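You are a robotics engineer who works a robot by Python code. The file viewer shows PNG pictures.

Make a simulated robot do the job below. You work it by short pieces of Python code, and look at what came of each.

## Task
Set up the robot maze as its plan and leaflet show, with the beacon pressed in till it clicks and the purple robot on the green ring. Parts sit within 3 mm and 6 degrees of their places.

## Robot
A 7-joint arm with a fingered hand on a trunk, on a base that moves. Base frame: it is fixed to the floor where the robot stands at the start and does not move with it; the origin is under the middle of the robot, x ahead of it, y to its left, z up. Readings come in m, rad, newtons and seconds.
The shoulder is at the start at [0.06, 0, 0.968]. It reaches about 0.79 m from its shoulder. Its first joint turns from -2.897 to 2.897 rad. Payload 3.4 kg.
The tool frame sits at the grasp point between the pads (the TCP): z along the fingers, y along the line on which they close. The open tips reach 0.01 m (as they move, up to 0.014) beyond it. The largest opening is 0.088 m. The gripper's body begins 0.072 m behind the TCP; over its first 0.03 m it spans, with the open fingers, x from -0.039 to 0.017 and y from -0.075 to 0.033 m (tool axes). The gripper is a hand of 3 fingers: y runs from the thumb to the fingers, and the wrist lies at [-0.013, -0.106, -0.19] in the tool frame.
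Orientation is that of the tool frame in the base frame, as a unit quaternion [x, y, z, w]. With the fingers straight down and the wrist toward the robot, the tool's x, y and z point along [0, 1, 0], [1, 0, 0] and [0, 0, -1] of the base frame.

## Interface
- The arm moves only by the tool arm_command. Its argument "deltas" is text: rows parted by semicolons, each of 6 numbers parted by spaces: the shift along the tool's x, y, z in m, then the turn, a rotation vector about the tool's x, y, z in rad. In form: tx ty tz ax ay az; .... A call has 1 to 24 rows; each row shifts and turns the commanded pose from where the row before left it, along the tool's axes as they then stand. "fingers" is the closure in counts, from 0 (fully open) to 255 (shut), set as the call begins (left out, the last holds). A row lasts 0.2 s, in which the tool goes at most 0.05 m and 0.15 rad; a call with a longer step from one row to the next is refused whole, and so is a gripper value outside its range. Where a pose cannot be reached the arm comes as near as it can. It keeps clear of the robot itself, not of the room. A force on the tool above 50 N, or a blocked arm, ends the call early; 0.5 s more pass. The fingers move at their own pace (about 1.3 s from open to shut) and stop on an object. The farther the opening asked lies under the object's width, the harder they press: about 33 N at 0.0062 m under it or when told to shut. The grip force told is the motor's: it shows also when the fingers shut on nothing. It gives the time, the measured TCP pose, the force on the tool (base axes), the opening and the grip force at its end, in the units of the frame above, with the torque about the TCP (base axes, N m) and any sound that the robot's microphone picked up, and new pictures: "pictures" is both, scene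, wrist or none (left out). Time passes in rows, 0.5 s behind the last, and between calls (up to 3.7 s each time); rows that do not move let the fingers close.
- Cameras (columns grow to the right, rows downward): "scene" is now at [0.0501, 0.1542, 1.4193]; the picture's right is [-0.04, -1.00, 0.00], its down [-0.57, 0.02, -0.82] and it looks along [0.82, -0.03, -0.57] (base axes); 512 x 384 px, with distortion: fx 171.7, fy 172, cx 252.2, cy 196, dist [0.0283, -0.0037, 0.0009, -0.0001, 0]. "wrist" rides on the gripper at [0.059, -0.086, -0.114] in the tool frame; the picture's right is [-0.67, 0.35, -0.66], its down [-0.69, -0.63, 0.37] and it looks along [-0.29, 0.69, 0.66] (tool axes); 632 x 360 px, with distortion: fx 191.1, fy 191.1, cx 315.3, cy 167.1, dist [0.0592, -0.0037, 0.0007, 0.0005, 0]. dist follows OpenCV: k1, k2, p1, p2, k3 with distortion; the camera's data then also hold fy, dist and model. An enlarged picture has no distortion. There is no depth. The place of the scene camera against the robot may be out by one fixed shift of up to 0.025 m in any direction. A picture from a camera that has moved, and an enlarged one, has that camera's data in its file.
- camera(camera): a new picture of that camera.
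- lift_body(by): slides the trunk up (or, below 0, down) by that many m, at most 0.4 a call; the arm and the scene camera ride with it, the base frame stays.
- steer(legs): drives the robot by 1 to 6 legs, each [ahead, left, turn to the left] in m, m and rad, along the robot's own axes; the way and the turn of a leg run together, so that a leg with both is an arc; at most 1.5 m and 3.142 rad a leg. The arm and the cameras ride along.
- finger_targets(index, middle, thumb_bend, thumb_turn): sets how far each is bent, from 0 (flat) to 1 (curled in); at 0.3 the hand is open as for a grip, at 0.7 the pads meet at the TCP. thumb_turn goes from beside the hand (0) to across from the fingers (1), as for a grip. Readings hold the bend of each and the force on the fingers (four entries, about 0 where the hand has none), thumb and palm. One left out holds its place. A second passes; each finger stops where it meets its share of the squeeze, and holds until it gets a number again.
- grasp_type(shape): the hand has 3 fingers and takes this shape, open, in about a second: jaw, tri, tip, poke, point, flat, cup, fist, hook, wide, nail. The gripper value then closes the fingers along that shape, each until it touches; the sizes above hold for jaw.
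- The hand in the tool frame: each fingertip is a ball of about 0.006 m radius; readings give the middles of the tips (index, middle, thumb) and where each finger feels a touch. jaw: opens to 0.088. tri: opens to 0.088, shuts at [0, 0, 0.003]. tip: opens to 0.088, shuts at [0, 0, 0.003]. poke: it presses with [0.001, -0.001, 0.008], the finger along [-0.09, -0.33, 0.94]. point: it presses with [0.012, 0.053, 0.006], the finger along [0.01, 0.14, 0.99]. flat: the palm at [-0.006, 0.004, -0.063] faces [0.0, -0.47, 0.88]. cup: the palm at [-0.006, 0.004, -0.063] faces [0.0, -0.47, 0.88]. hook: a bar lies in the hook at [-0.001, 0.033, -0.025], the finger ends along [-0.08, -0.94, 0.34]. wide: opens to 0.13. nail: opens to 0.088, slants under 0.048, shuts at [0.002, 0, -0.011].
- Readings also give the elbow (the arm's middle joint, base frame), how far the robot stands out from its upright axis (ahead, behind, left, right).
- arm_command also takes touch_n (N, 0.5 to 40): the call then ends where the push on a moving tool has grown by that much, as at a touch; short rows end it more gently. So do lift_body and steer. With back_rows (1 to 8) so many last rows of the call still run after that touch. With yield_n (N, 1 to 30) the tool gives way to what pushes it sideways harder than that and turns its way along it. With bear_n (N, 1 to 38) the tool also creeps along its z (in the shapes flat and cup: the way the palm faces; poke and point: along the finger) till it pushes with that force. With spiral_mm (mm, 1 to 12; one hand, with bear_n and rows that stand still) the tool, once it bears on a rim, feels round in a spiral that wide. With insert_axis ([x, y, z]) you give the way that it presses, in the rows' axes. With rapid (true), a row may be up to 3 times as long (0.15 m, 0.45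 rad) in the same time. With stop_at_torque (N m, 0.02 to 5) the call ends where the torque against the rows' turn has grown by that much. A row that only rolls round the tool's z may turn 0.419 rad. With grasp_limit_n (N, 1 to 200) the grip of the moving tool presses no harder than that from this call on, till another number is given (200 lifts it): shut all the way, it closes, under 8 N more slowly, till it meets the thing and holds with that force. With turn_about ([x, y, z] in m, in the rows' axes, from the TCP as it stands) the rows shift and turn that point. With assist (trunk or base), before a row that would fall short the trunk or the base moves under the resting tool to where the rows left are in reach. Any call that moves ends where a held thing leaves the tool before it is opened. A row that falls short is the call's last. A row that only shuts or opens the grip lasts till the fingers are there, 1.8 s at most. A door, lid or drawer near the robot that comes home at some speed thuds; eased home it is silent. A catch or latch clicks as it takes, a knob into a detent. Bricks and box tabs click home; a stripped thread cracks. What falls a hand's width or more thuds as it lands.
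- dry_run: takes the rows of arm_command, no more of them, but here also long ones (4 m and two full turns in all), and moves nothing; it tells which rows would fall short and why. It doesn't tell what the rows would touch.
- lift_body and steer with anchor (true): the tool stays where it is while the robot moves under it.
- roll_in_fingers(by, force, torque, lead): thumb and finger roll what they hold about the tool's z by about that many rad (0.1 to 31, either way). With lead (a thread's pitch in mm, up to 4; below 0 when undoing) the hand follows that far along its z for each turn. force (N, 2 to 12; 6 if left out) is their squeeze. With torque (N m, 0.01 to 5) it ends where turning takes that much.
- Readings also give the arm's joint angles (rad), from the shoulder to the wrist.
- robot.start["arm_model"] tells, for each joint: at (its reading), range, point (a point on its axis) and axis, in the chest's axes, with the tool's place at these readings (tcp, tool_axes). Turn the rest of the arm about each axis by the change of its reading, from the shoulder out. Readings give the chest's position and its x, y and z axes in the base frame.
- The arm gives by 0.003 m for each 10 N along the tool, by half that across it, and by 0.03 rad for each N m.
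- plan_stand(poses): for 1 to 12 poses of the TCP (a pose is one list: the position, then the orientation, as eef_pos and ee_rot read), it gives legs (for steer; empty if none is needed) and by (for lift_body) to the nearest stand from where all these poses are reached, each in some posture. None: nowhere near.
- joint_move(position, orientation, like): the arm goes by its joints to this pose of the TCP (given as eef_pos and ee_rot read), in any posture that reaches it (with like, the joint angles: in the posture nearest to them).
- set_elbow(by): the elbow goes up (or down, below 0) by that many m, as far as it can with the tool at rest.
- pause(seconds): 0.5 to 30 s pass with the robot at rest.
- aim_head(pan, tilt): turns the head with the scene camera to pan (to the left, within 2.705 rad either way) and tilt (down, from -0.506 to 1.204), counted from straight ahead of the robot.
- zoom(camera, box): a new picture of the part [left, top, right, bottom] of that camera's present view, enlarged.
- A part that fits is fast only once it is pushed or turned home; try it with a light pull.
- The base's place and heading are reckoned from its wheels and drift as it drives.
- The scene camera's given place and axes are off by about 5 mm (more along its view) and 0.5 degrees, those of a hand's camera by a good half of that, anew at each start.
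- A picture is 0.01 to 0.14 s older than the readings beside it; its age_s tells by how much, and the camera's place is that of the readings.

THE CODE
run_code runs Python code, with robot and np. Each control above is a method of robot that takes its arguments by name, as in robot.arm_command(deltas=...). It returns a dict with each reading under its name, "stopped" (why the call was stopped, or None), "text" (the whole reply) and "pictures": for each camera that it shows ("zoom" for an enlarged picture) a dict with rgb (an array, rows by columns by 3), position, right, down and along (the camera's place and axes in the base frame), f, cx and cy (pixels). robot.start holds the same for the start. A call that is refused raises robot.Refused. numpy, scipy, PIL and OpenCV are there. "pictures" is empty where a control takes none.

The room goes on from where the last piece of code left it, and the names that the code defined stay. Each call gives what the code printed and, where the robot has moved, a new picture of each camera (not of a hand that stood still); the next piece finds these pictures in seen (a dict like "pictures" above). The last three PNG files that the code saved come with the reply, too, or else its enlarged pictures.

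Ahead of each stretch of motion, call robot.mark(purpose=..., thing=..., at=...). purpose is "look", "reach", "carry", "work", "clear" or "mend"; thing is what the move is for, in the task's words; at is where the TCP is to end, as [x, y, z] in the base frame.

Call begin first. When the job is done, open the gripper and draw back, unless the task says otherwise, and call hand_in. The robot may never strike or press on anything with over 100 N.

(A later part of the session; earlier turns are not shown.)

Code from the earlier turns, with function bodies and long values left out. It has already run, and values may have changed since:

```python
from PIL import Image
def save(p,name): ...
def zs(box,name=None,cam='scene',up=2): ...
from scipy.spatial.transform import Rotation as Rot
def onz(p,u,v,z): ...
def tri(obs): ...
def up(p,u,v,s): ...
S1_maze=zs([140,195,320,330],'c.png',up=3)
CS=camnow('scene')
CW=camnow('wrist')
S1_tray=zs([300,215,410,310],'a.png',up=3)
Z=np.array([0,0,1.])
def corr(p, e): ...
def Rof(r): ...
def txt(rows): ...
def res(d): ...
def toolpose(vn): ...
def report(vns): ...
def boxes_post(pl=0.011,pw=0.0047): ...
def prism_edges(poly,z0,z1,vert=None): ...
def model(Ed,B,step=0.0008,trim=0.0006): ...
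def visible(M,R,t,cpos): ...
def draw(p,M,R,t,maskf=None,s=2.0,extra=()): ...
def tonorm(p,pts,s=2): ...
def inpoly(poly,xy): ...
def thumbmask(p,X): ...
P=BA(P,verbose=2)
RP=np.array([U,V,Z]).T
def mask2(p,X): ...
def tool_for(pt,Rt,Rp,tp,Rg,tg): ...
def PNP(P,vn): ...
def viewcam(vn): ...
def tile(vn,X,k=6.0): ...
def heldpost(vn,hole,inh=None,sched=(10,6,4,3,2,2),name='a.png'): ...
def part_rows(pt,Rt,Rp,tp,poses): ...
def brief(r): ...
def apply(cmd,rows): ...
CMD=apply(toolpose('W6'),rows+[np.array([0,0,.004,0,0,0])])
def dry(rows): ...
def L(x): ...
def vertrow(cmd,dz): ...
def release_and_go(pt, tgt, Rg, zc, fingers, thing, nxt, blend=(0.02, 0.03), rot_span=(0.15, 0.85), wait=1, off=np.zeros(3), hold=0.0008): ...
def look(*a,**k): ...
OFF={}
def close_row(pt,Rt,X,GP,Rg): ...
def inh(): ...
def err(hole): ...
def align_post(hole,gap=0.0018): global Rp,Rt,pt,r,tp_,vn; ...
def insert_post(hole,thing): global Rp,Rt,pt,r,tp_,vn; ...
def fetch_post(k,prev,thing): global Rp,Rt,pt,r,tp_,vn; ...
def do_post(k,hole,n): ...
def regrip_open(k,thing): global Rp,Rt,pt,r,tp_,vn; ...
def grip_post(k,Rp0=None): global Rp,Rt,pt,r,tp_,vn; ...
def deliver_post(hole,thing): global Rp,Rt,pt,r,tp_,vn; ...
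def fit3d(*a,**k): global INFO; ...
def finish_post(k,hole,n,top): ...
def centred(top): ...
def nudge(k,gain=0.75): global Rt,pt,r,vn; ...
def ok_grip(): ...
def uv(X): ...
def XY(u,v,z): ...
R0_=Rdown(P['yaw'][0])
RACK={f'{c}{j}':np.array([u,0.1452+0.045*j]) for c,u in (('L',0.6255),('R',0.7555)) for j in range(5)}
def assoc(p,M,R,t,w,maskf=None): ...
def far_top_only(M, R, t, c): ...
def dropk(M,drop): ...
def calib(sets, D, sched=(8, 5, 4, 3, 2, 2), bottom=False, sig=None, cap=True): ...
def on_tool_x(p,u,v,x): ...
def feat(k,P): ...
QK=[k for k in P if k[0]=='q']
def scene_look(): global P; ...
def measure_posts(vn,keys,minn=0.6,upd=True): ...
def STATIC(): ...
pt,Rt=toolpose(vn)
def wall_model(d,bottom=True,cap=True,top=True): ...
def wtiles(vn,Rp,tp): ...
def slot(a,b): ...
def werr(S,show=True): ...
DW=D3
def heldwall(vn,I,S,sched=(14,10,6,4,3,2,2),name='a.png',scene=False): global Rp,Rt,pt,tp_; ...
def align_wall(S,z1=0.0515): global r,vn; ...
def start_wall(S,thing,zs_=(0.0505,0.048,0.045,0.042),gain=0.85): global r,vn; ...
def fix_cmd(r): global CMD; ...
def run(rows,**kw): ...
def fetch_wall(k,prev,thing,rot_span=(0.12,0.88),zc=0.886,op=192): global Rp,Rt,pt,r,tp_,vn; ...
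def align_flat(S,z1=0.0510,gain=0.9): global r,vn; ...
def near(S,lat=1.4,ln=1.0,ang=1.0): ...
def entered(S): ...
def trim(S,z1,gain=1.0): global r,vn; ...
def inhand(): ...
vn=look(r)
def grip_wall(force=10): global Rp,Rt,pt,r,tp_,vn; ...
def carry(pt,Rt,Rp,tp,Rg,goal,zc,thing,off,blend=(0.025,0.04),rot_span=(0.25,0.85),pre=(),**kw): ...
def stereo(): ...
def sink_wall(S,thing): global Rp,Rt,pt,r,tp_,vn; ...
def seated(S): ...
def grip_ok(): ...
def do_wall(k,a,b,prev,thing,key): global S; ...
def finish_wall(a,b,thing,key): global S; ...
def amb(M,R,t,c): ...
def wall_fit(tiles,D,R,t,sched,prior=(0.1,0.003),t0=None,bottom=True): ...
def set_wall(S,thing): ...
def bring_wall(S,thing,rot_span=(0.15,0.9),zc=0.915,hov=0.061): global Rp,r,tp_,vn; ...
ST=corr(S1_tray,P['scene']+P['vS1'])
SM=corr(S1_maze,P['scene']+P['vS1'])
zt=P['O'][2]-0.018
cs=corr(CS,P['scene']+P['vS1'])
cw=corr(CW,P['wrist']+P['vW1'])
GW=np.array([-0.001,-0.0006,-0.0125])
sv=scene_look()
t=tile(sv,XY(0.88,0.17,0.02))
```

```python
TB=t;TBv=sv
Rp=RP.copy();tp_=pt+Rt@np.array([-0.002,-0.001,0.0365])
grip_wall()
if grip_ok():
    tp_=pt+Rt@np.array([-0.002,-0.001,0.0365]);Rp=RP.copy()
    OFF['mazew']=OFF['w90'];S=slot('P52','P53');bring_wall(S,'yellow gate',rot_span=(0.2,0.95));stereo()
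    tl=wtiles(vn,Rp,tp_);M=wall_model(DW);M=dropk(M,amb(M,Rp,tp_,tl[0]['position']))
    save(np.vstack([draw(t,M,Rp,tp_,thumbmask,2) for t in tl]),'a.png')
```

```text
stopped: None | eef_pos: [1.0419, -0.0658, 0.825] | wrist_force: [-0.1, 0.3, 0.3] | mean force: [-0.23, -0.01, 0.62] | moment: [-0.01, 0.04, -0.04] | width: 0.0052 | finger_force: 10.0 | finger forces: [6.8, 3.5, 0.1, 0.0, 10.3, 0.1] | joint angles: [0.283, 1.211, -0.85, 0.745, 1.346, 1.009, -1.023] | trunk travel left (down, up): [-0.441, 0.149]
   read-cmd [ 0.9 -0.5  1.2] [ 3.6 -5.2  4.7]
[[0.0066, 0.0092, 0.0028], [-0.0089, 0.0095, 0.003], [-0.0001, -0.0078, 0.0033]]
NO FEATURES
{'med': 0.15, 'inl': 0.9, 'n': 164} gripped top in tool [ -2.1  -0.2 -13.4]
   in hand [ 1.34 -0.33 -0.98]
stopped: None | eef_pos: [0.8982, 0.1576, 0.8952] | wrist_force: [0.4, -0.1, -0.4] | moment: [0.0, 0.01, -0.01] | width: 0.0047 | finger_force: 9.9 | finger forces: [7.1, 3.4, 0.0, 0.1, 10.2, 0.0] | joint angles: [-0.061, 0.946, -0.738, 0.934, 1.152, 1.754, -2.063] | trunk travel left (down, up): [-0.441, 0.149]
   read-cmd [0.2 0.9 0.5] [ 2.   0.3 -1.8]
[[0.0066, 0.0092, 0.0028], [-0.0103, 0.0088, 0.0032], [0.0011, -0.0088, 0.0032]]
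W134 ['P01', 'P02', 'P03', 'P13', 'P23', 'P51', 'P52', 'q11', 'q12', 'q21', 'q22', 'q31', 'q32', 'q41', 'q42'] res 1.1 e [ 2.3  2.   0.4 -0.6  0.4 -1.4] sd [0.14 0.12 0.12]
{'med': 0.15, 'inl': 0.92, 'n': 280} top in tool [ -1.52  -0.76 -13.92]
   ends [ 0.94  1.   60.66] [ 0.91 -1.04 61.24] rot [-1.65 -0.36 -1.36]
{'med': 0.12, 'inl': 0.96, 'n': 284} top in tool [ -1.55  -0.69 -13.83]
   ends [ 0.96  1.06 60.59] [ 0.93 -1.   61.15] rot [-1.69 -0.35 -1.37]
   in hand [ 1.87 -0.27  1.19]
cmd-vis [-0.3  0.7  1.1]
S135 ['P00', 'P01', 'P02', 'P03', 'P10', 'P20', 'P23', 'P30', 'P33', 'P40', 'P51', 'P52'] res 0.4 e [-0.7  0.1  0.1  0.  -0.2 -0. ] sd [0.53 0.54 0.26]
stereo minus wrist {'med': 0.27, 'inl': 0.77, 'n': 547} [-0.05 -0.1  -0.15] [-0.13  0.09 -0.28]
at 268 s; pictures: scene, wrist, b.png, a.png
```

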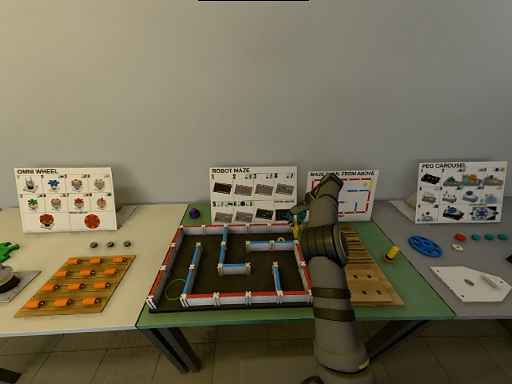

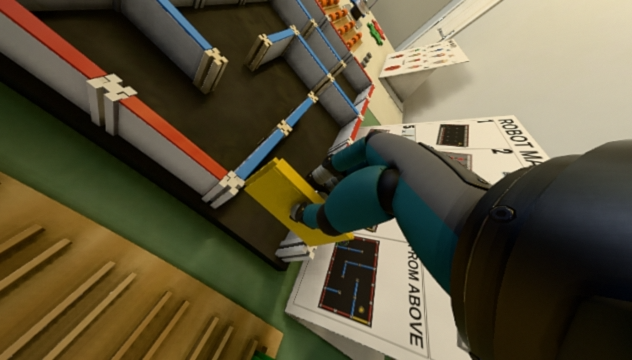

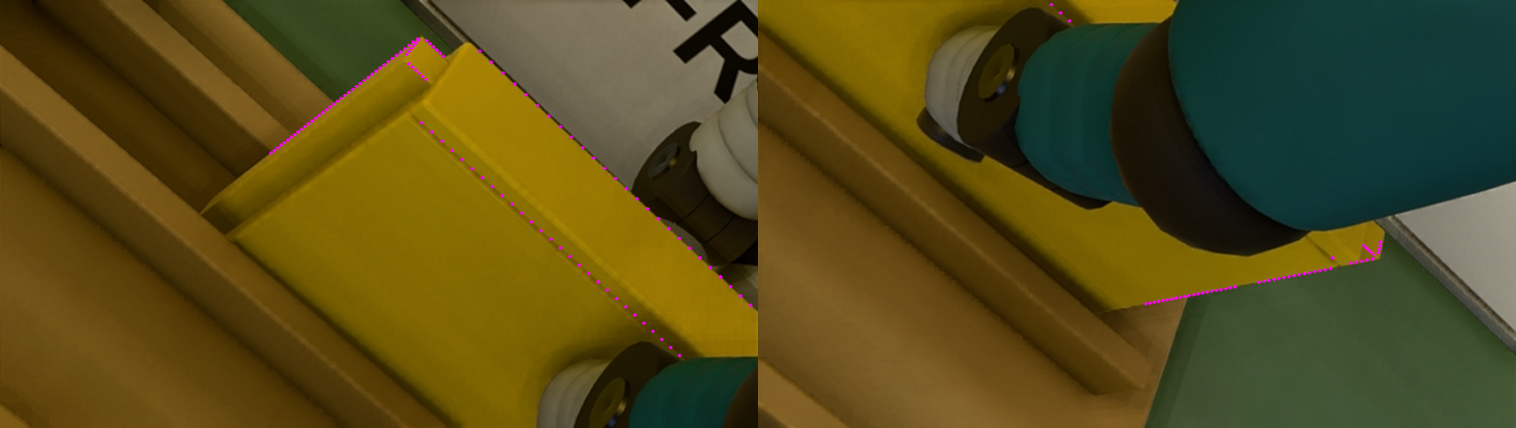

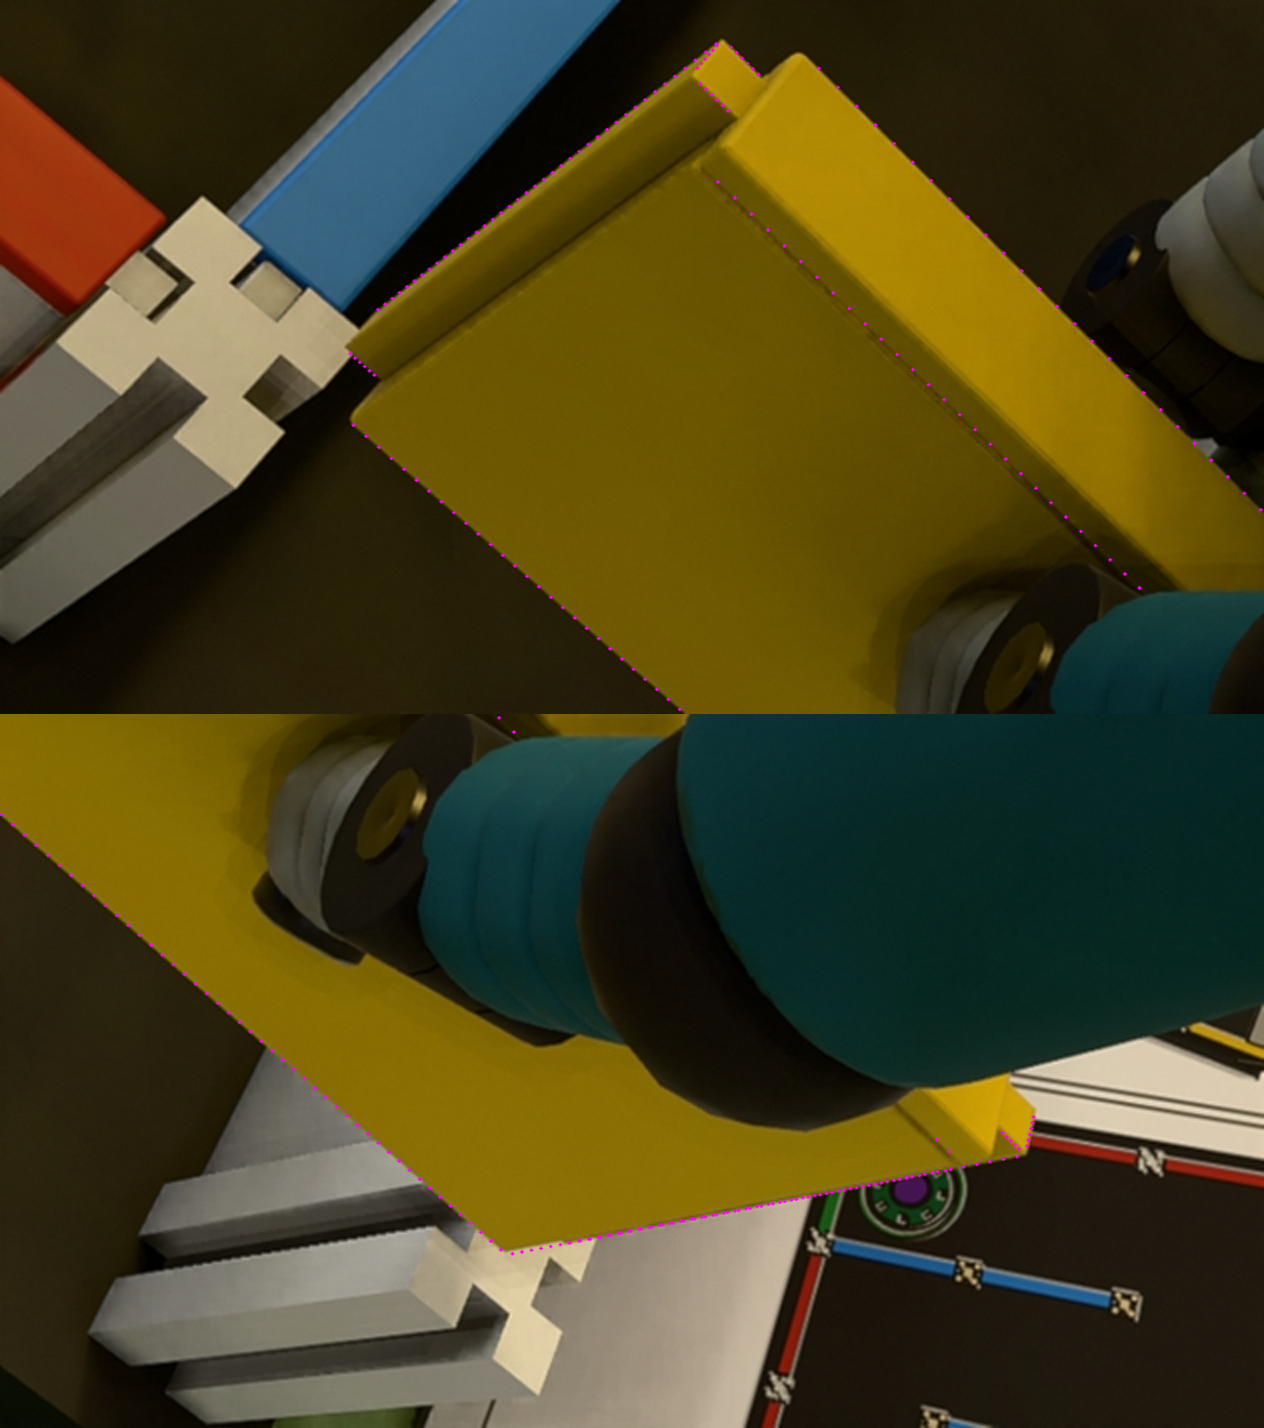

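```python
set_wall(S,'yellow gate')
```

```text
stopped: None | eef_pos: [0.898, 0.1549, 0.8856] | wrist_force: [-0.1, 0.5, -0.8] | moment: [0.0, -0.02, -0.02] | width: 0.0047 | finger_force: 10.0 | finger forces: [7.0, 3.5, 0.0, 0.0, 10.4, 0.0] | joint angles: [-0.033, 0.979, -0.714, 0.909, 1.161, 1.775, -2.089] | trunk travel left (down, up): [-0.441, 0.149]
   read-cmd [ 0.4 -0.5  0.5] [-0.5  1.6  2.8]
W136 ['P01', 'P13', 'P23', 'P51', 'P52', 'q11', 'q12', 'q21', 'q22', 'q31', 'q32', 'q41', 'q42'] res 1.2 e [-0.4 -0.2 -0.3 -0.4  0.6 -1. ] sd [0.15 0.12 0.12]
{'med': 0.13, 'inl': 0.97, 'n': 284} top in tool [ -1.54  -0.65 -13.78]
   ends [-0.42 -0.67 50.95] [-0.42 -0.38 50.86] rot [-0.13  0.06  0.19]
   in hand [ 1.9  -0.32  1.26]
stopped: stopped in row 4: the force on the tool changed by as much as was asked; the commanded pose now lies on the row's line, as far along as the tool got | eef_pos: [0.8971, 0.1544, 0.8829] | wrist_force: [-1.9, -0.1, 2.0] | moment: [-0.04, 0.0, -0.01] | width: 0.0046 | finger_force: 9.7 | finger forces: [7.2, 3.3, 0.1, 0.1, 10.7, 0.0] | joint angles: [-0.031, 0.981, -0.71, 0.913, 1.159, 1.77, -2.094] | trunk travel left (down, up): [-0.441, 0.149] | stopped in row 4: the force on the tool changed by as much as was asked; the commanded pose now lies on the row's line, as far along as the tool got
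   read-cmd [-0.7 -1.4  5.7] [-2.5  1.8  5.4]
W137 ['P01', 'P13', 'P23', 'P51', 'P52', 'q11', 'q12', 'q21', 'q22', 'q31', 'q32', 'q41', 'q42'] res 1.0 e [ 0.7  1.2  1.9 -1.2  0.1 -0.9] sd [0.15 0.12 0.12]
{'med': 0.26, 'inl': 0.85, 'n': 289} top in tool [ -1.13  -0.9  -14.18]
   ends [ 0.49  0.3  47.5 ] [ 0.43 -1.65 50.14] rot [ 0.17 -1.74 -1.28]
NOT IN
at 270 s; pictures: scene, wrist, a.png
```

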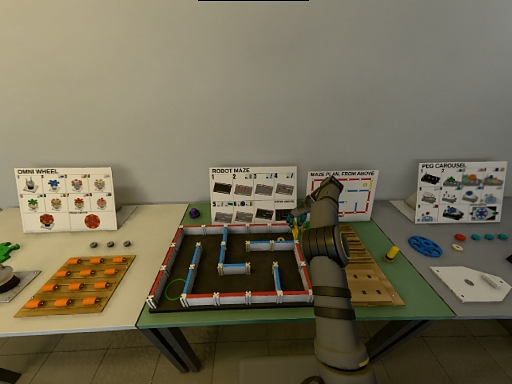

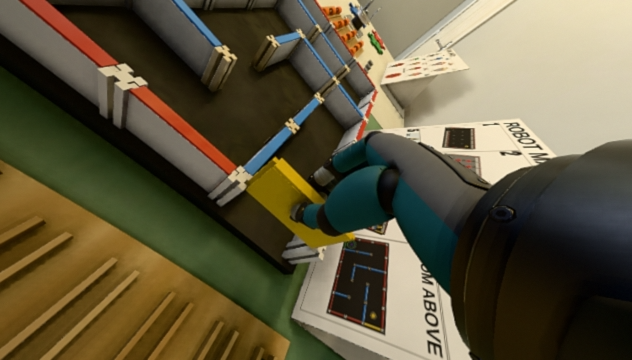

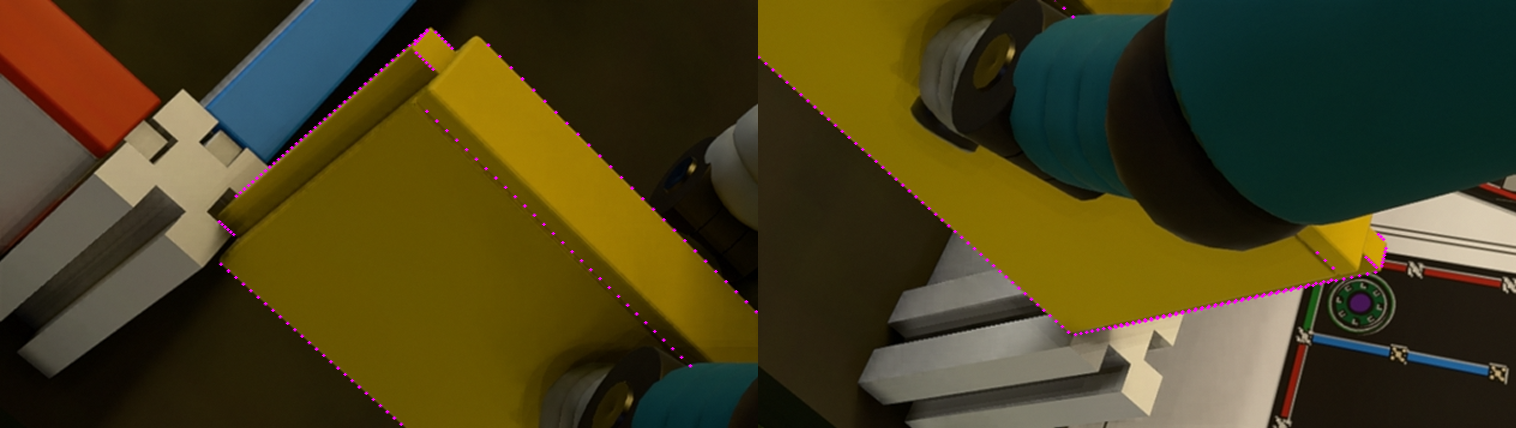

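```python
Rg,c=S
Rn=Rot.from_rotvec(Z*np.radians(1.0)).as_matrix()@Rp;tn=tp_+Rg@np.array([-0.0007,0.0007,0.0003])
rows,pe=part_rows(pt,Rt,Rp,tp_,[(Rn,tn),(Rn,tn-Z*0.0015),(Rn,tn-Z*0.004),(Rn,tn-Z*0.007)])
I=inh();r=run(rows,touch_n=3);vn=look(r);heldwall(vn,I,S)
if entered(S):sink_wall(S,'yellow gate');print('SEATED',seated(S))
```

```text
stopped: stopped in row 4: the force on the tool changed by as much as was asked; the commanded pose now lies on the row's line, as far along as the tool got | eef_pos: [0.8966, 0.1561, 0.8811] | wrist_force: [-1.4, -0.7, 2.0] | moment: [-0.03, -0.01, -0.01] | width: 0.0049 | finger_force: 10.7 | finger forces: [7.2, 3.2, 0.1, 0.0, 11.2, 0.1] | joint angles: [-0.033, 0.979, -0.705, 0.918, 1.15, 1.768, -2.103] | trunk travel left (down, up): [-0.441, 0.149] | stopped in row 4: the force on the tool changed by as much as was asked; the commanded pose now lies on the row's line, as far along as the tool got
   read-cmd [-0.3 -0.2  6.2] [-2.4  1.7 -3.8]
W138 ['P01', 'P02', 'P13', 'P23', 'P51', 'P52', 'q11', 'q12', 'q21', 'q22', 'q31', 'q32', 'q41', 'q42'] res 1.1 e [ 0.3  1.8 -0.1 -0.5  1.8  0.1] sd [0.14 0.12 0.12]
{'med': 0.22, 'inl': 0.83, 'n': 284} top in tool [ -0.73  -0.59 -14.26]
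   ends [ 0.62  0.15 45.32] [ 0.46 -1.41 50.22] rot [-0.89 -3.23 -1.06]
at 272 s; pictures: scene, wrist, a.png
```

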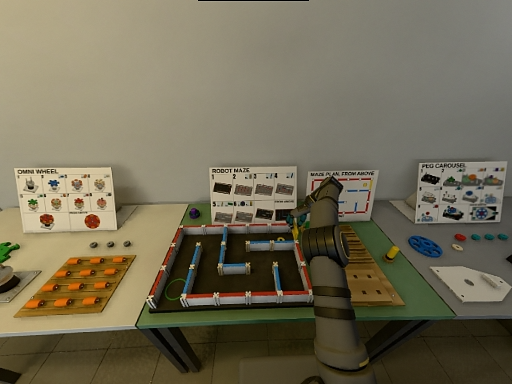

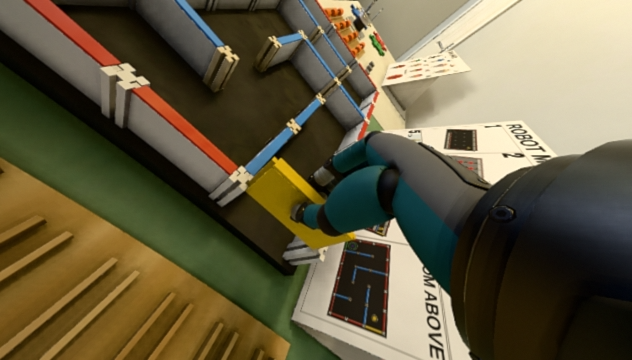

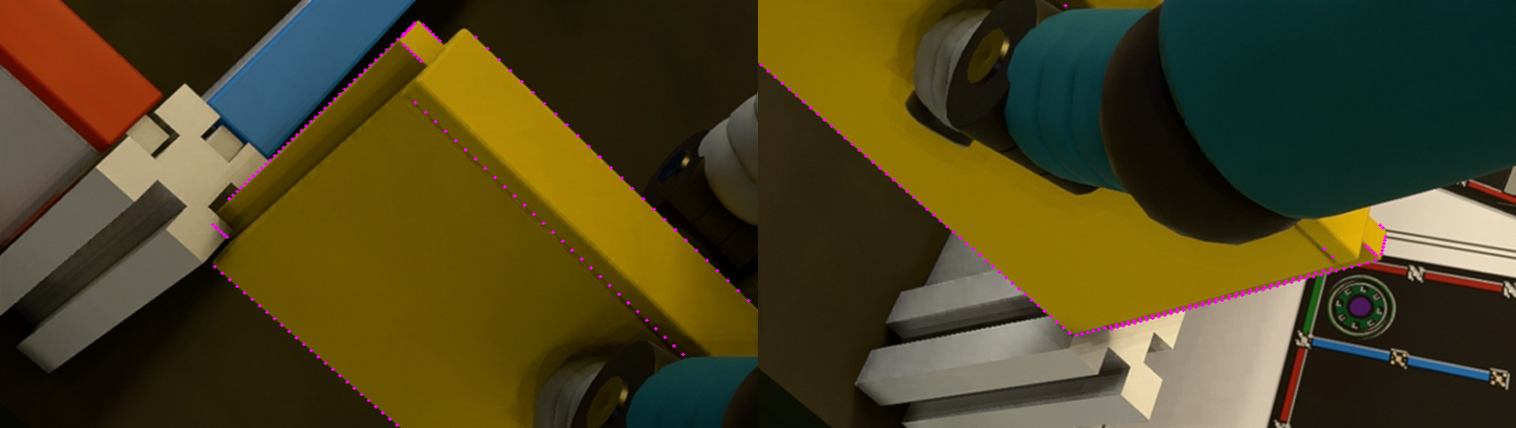

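```python
robot.mark(purpose='mend',thing='yellow gate',at=L(pt+Z*0.002))
I=inh();r=run([vertrow(CMD,0.003)]);vn=look(r);heldwall(vn,I,S);inhand()
```

```text
stopped: None | eef_pos: [0.8966, 0.1567, 0.8831] | wrist_force: [0.1, 0.1, -0.1] | moment: [-0.02, -0.01, -0.03] | width: 0.0048 | finger_force: 9.6 | finger forces: [6.9, 3.5, 0.1, 0.0, 10.4, 0.0] | joint angles: [-0.033, 0.976, -0.705, 0.918, 1.15, 1.77, -2.1] | trunk travel left (down, up): [-0.441, 0.149]
   read-cmd [-0.3  0.4  0.3] [-2.4  1.7 -3.8]
W139 ['P01', 'P13', 'P23', 'P51', 'P52', 'P53', 'q11', 'q12', 'q21', 'q22', 'q31', 'q32', 'q41', 'q42'] res 1.2 e [-0.8  2.1  1.9 -0.5  0.7 -1.2] sd [0.12 0.11 0.09]
{'med': 0.14, 'inl': 0.94, 'n': 283} top in tool [ -1.76  -0.75 -14.02]
   ends [ 0.7  -0.1  47.23] [ 0.62  2.03 50.13] rot [ 0.4  -1.91  1.41]
   in hand [ 1.37 -2.24  0.52]
at 272 s; pictures: scene, wrist, a.png
```

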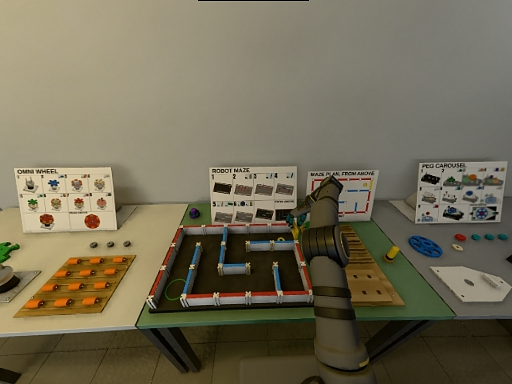

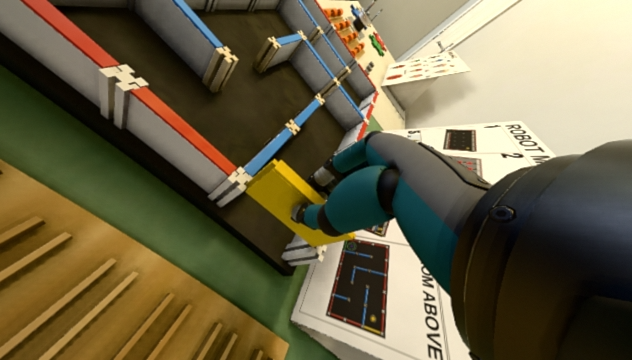

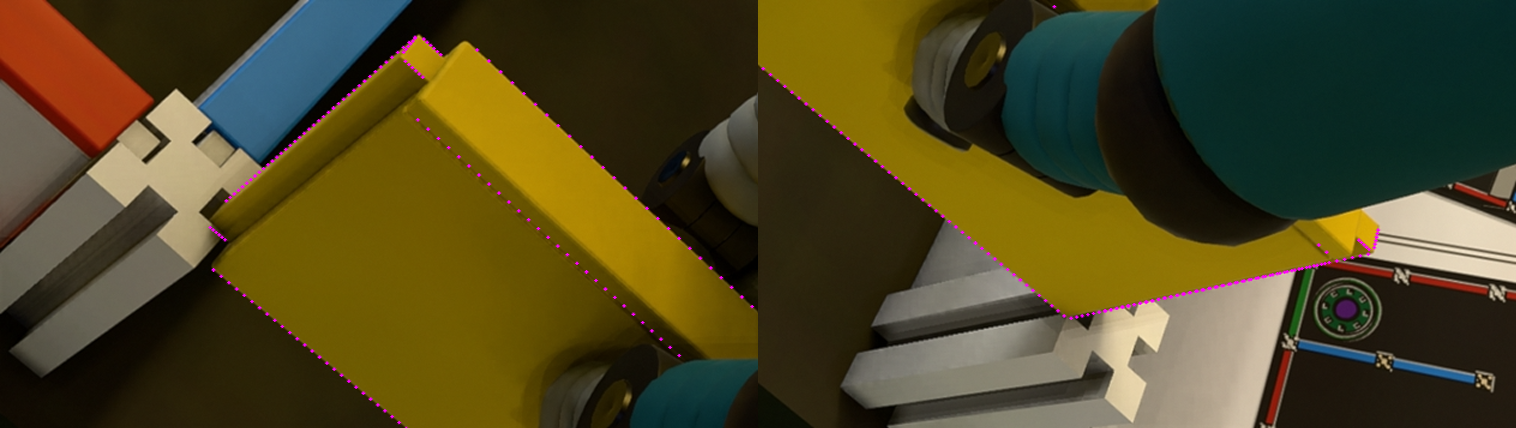

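```python
def shift_wall(dx,dy,dz,dyaw):
    global r,vn
    Rg,c=S;Rn=Rot.from_rotvec(Z*np.radians(dyaw)).as_matrix()@Rp;tn=tp_+Rg@np.array([dx,dy,dz])/1000
    rows,pe=part_rows(pt,Rt,Rp,tp_,[(Rn,tn)]);I=inh();r=run(rows);vn=look(r);heldwall(vn,I,S)
shift_wall(-0.9,-0.9,0.3,-1.3)
e,a=werr(S,False)
if np.abs(e[:,1]).max()<0.8 and -0.7<e[1,0]<0.25:
    rows,pe=part_rows(pt,Rt,Rp,tp_,[(Rp,tp_-Z*d) for d in (0.002,0.0045,0.007)])
    robot.mark(purpose='work',thing='yellow gate',at=L(pt-Z*0.049))
    I=inh();r=run(rows,touch_n=3);vn=look(r);heldwall(vn,I,S)
    if entered(S):sink_wall(S,'yellow gate');print('SEATED',seated(S))
```

```text
stopped: None | eef_pos: [0.8969, 0.1543, 0.885] | wrist_force: [-0.1, -0.9, -0.3] | moment: [-0.01, 0.0, -0.01] | width: 0.0048 | finger_force: 10.0 | finger forces: [6.9, 3.5, 0.0, 0.0, 10.4, 0.0] | joint angles: [-0.038, 0.963, -0.709, 0.941, 1.15, 1.758, -2.096] | trunk travel left (down, up): [-0.441, 0.149]
   read-cmd [ 0.6 -0.9  1.9] [-2.3 -0.   0.4]
W140 ['P01', 'P03', 'P13', 'P23', 'P51', 'P52', 'P53', 'q11', 'q12', 'q21', 'q22', 'q31', 'q32', 'q41', 'q42'] res 1.2 e [ 1.1  1.  -0.3 -0.6 -0.1 -1.5] sd [0.11 0.11 0.09]
{'med': 0.21, 'inl': 0.94, 'n': 283} top in tool [ -1.88  -0.68 -13.98]
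   ends [ 0.04 -0.61 47.92] [-0.03  1.26 50.76] rot [ 0.41 -1.88  1.24]
at 273 s; pictures: scene, wrist, a.png
```

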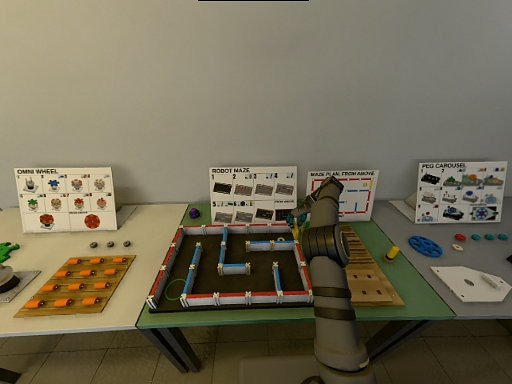

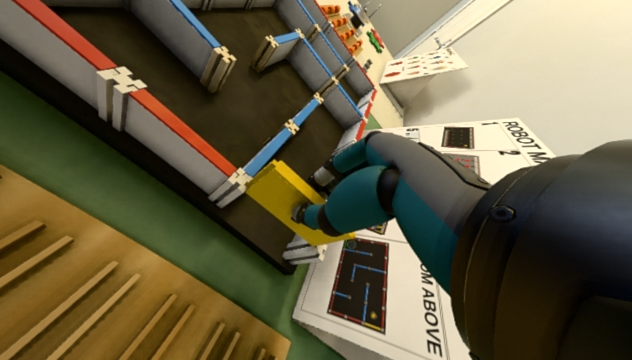

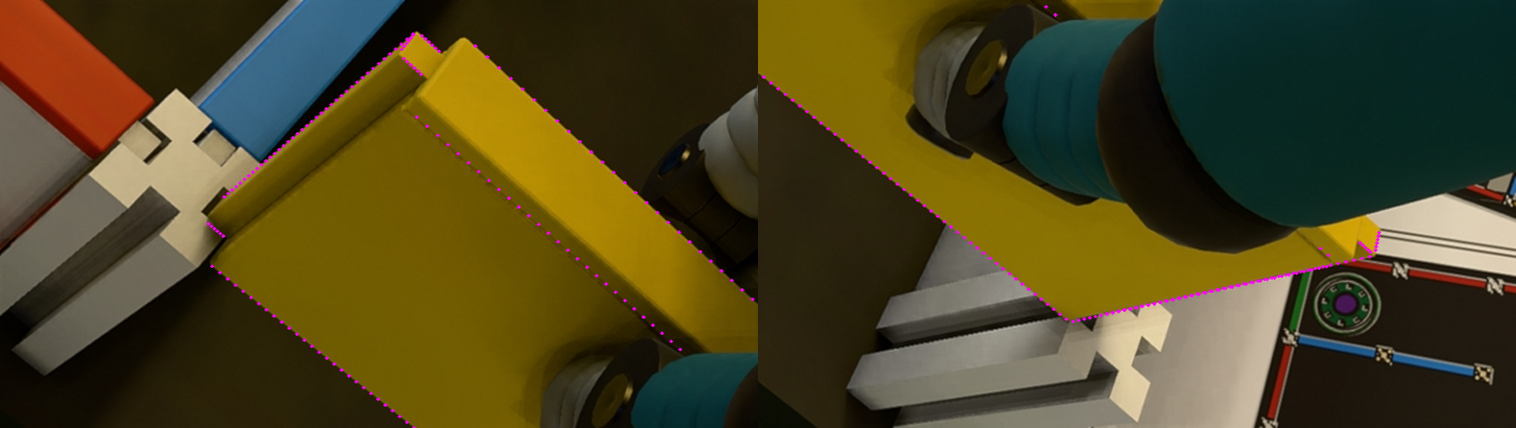

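```python
shift_wall(-0.1,-0.2,-1.2,-1.1)
e,a=werr(S,False)
if np.abs(e[:,1]).max()<0.85 and e[1,0]<0.4:
    rows,pe=part_rows(pt,Rt,Rp,tp_,[(Rp,tp_-Z*d) for d in (0.002,0.0045,0.007)])
    robot.mark(purpose='work',thing='yellow gate',at=L(pt-Z*0.049))
    I=inh();r=run(rows,touch_n=3);vn=look(r);heldwall(vn,I,S)
    if entered(S):sink_wall(S,'yellow gate');print('SEATED',seated(S))
```

```text
stopped: None | eef_pos: [0.8967, 0.1545, 0.8835] | wrist_force: [-0.1, 0.2, -0.6] | moment: [-0.01, 0.01, -0.01] | width: 0.0048 | finger_force: 10.4 | finger forces: [6.8, 3.5, 0.0, 0.0, 10.3, 0.0] | joint angles: [-0.04, 0.956, -0.709, 0.956, 1.155, 1.747, -2.091] | trunk travel left (down, up): [-0.441, 0.149]
   read-cmd [ 0.4 -0.6  1.6] [3.6 1.1 3.5]
W141 ['P01', 'P13', 'P23', 'P51', 'P52', 'q11', 'q12', 'q21', 'q22', 'q31', 'q32', 'q41', 'q42'] res 1.3 e [ 2.7  1.8 -0.4 -0.9  1.2 -1. ] sd [0.15 0.12 0.12]
{'med': 0.19, 'inl': 0.94, 'n': 284} top in tool [ -1.88  -0.68 -13.99]
   ends [ 0.09 -0.52 47.58] [ 0.05 -0.17 50.44] rot [ 0.71 -1.88  0.24]
stopped: None | eef_pos: [0.8964, 0.1549, 0.8748] | wrist_force: [0.7, -0.4, 0.2] | moment: [0.01, 0.02, -0.02] | width: 0.0048 | finger_force: 10.0 | finger forces: [6.8, 3.5, 0.0, 0.0, 10.5, 0.1] | joint angles: [-0.045, 0.962, -0.705, 0.976, 1.152, 1.73, -2.105] | trunk travel left (down, up): [-0.441, 0.149]
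   read-cmd [ 0.1 -0.1 -0.1] [-0.1 -1.5  3.5]
W142 ['P01', 'P13', 'P23', 'P51', 'P52', 'q11', 'q12', 'q21', 'q22', 'q31', 'q32', 'q41', 'q42'] res 1.4 e [-0.7  2.7  1.4 -0.7  0.4 -0.9] sd [0.14 0.11 0.12]
{'med': 0.23, 'inl': 0.88, 'n': 280} top in tool [ -1.91  -0.65 -13.96]
   ends [-0.08  0.12 39.62] [-0.13  0.3  42.5 ] rot [ 0.42 -1.9   0.13]
stopped: None | eef_pos: [0.8977, 0.1548, 0.836] | wrist_force: [0.5, 0.4, 4.0] | moment: [-0.03, 0.02, -0.02] | width: 0.0049 | finger_force: 9.6 | finger forces: [6.7, 3.3, 0.0, 0.0, 10.4, 0.1] | joint angles: [-0.031, 1.038, -0.674, 0.965, 1.148, 1.684, -2.122] | trunk travel left (down, up): [-0.441, 0.149]
   read-cmd [ 0.2 -0.7  4.1] [ 0.  -3.2  4.2]
W143 ['P03', 'P13', 'P23', 'P33', 'P51', 'P52', 'P53', 'q12', 'q22', 'q32', 'q41', 'q42'] res 1.3 e [ 0.4  2.   1.6 -1.2 -0.4 -1. ] sd [0.1  0.11 0.08]
   ends [ 0.48 -0.77  0.07] [ 0.48 -0.68  0.33] rot [-0.04 -0.17  0.06]
SEATED True
at 277 s; pictures: scene, wrist, a.png
```

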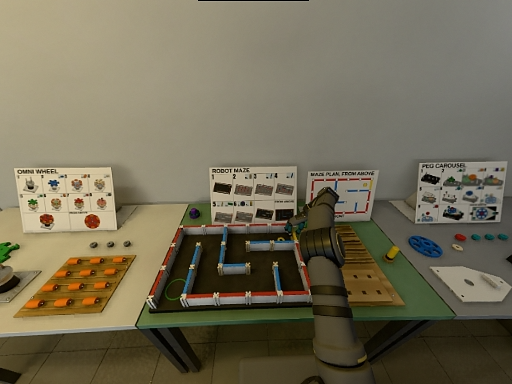

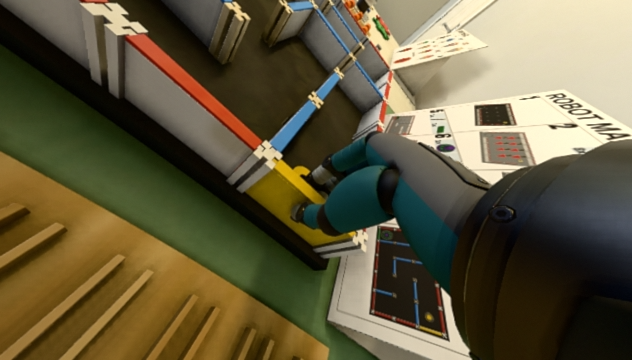

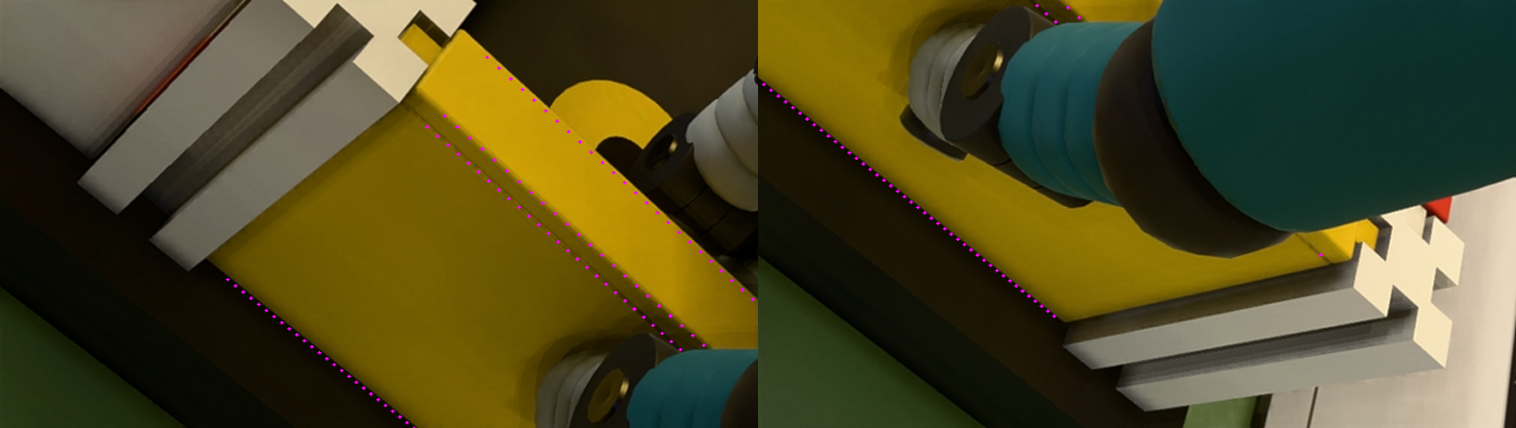

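```python
OFF['rack']=np.array([-0.0014,0.0036,0.002])
e=fetch_wall('L4','yellow gate','green gate',op=188,rot_span=(0.18,0.85))
if abs(e[1]-GW[1])<0.0028 and abs(e[0])<0.004:
    Rp=RP.copy();tp_=pt+Rt@np.array([e[0],-0.001,e[2]+0.05])
    grip_wall()
    if grip_ok():
        tp_=pt+Rt@np.array([e[0],-0.001,e[2]+0.0495]);Rp=RP.copy()
        OFF['mazew']=OFF['w0'];S=slot('P00','P10');bring_wall(S,'green gate');stereo()
        tl=wtiles(vn,Rp,tp_);M=wall_model(DW);M=dropk(M,amb(M,Rp,tp_,tl[0]['position']))
        save(np.vstack([draw(t,M,Rp,tp_,thumbmask,2) for t in tl]),'a.png')
```

```text
stopped: None | eef_pos: [0.8971, 0.1549, 0.8329] | wrist_force: [0.1, 0.6, -0.3] | moment: [-0.05, 0.02, 0.01] | width: 0.0146 | finger_force: 0.1 | finger forces: [0.1, 0.1, 0.0, 0.0, 0.0, 0.0] | joint angles: [-0.033, 1.038, -0.674, 0.969, 1.147, 1.682, -2.122] | trunk travel left (down, up): [-0.441, 0.149]
   read-cmd [-0.4 -0.6 -0.6] [-2.3 -1.4  2.3]
stopped: None | eef_pos: [1.0037, 0.0589, 0.8253] | wrist_force: [0.1, 0.9, 0.4] | moment: [-0.02, 0.01, -0.02] | width: 0.0232 | finger_force: 0.0 | finger forces: [0.0, 0.0, 0.0, 0.1, 0.0, 0.0] | joint angles: [-0.183, 0.986, -0.925, 1.29, 1.379, 0.829, -1.075] | trunk travel left (down, up): [-0.441, 0.149]
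   read-cmd [-1.5 -0.7  1.5] [ 0.4 -2.8 -1.3]
W144 ['P53'] res 0.1 e [ 0.6  0.4  0.8  0.5 -0.9  0. ] sd [0.73 0.53 0.74]
{'med': 0.27, 'inl': 0.56, 'n': 125} wall top in tool [ -1.5  -3.6 -16.3] map [ -1.4  -0.6 -12.5] cmd-vis [-1.3  3.2  2. ]
stopped: None | eef_pos: [1.0041, 0.0594, 0.8254] | wrist_force: [1.3, 0.7, 0.8] | mean force: [0.62, 0.06, 0.46] | moment: [0.03, -0.04, -0.03] | width: 0.0018 | finger_force: 10.3 | finger forces: [11.9, 1.6, 0.0, 0.0, 12.2, 0.0] | joint angles: [-0.185, 0.986, -0.925, 1.29, 1.381, 0.827, -1.075] | trunk travel left (down, up): [-0.441, 0.149]
   read-cmd [-1.1 -0.2  1.6] [ 0.4 -2.8 -1.3]
[[0.0054, 0.0043, 0.004], [-0.0087, 0.0061, 0.002], [0.0001, -0.0129, 0.0037]]
W145 ['P53'] res 0.1 e [ 0.1  0.9  0.7  0.8 -0.5  0.5] sd [0.75 0.53 0.76]
{'med': 0.18, 'inl': 0.32, 'n': 77} gripped top in tool [ -3.5  -1.5 -13.2]
   in hand [-0.5   1.61 -2.19]
stopped: None | eef_pos: [0.5353, 0.5216, 0.8976] | wrist_force: [-0.2, 0.2, 0.5] | moment: [-0.04, -0.02, -0.02] | width: 0.0007 | finger_force: 9.6 | finger forces: [9.2, 2.4, 0.1, 0.1, 11.6, 0.0] | joint angles: [-1.248, 0.396, -0.033, 1.635, -0.723, 1.0, 1.597] | trunk travel left (down, up): [-0.441, 0.149]
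   read-cmd [ 0.1 -1.3  1.7] [ 0.4 -2.8 -1.3]
[[0.0054, 0.0043, 0.004], [-0.0087, 0.0058, 0.0029], [0.0001, -0.0129, 0.0037]]
W146 ['P00', 'P01', 'P02', 'P03', 'P13', 'P20', 'P30', 'q12', 'q31', 'q41'] res 0.7 e [ 1.1  1.2  1.8  0.7 -0.7  1.2] sd [0.18 0.13 0.11]
{'med': 0.28, 'inl': 0.89, 'n': 239} top in tool [ -1.15  -5.85 -12.65]
   ends [-0.02 -1.95 60.5 ] [-0.12  2.1  61.39] rot [ 3.14 -0.51  2.69]
{'med': 0.12, 'inl': 0.94, 'n': 246} top in tool [ -1.23  -5.7  -12.46]
   ends [-0.02 -1.86 60.36] [-0.12  2.19 61.13] rot [ 3.08 -0.44  2.69]
   in hand [-2.91 -0.4  -2.8 ]
cmd-vis [-1.9  2.7  1. ]
S147 ['P02', 'P03', 'P13', 'P23', 'P43', 'P51', 'P52', 'P53'] res 0.2 e [-0.5  0.1  0.  -0.   0.   0. ] sd [0.84 0.79 0.36]
stereo minus wrist {'med': 0.23, 'inl': 0.43, 'n': 322} [0. 0. 0.] [-0. -0.  0.]
at 290 s; pictures: scene, wrist, b.png, a.png
```

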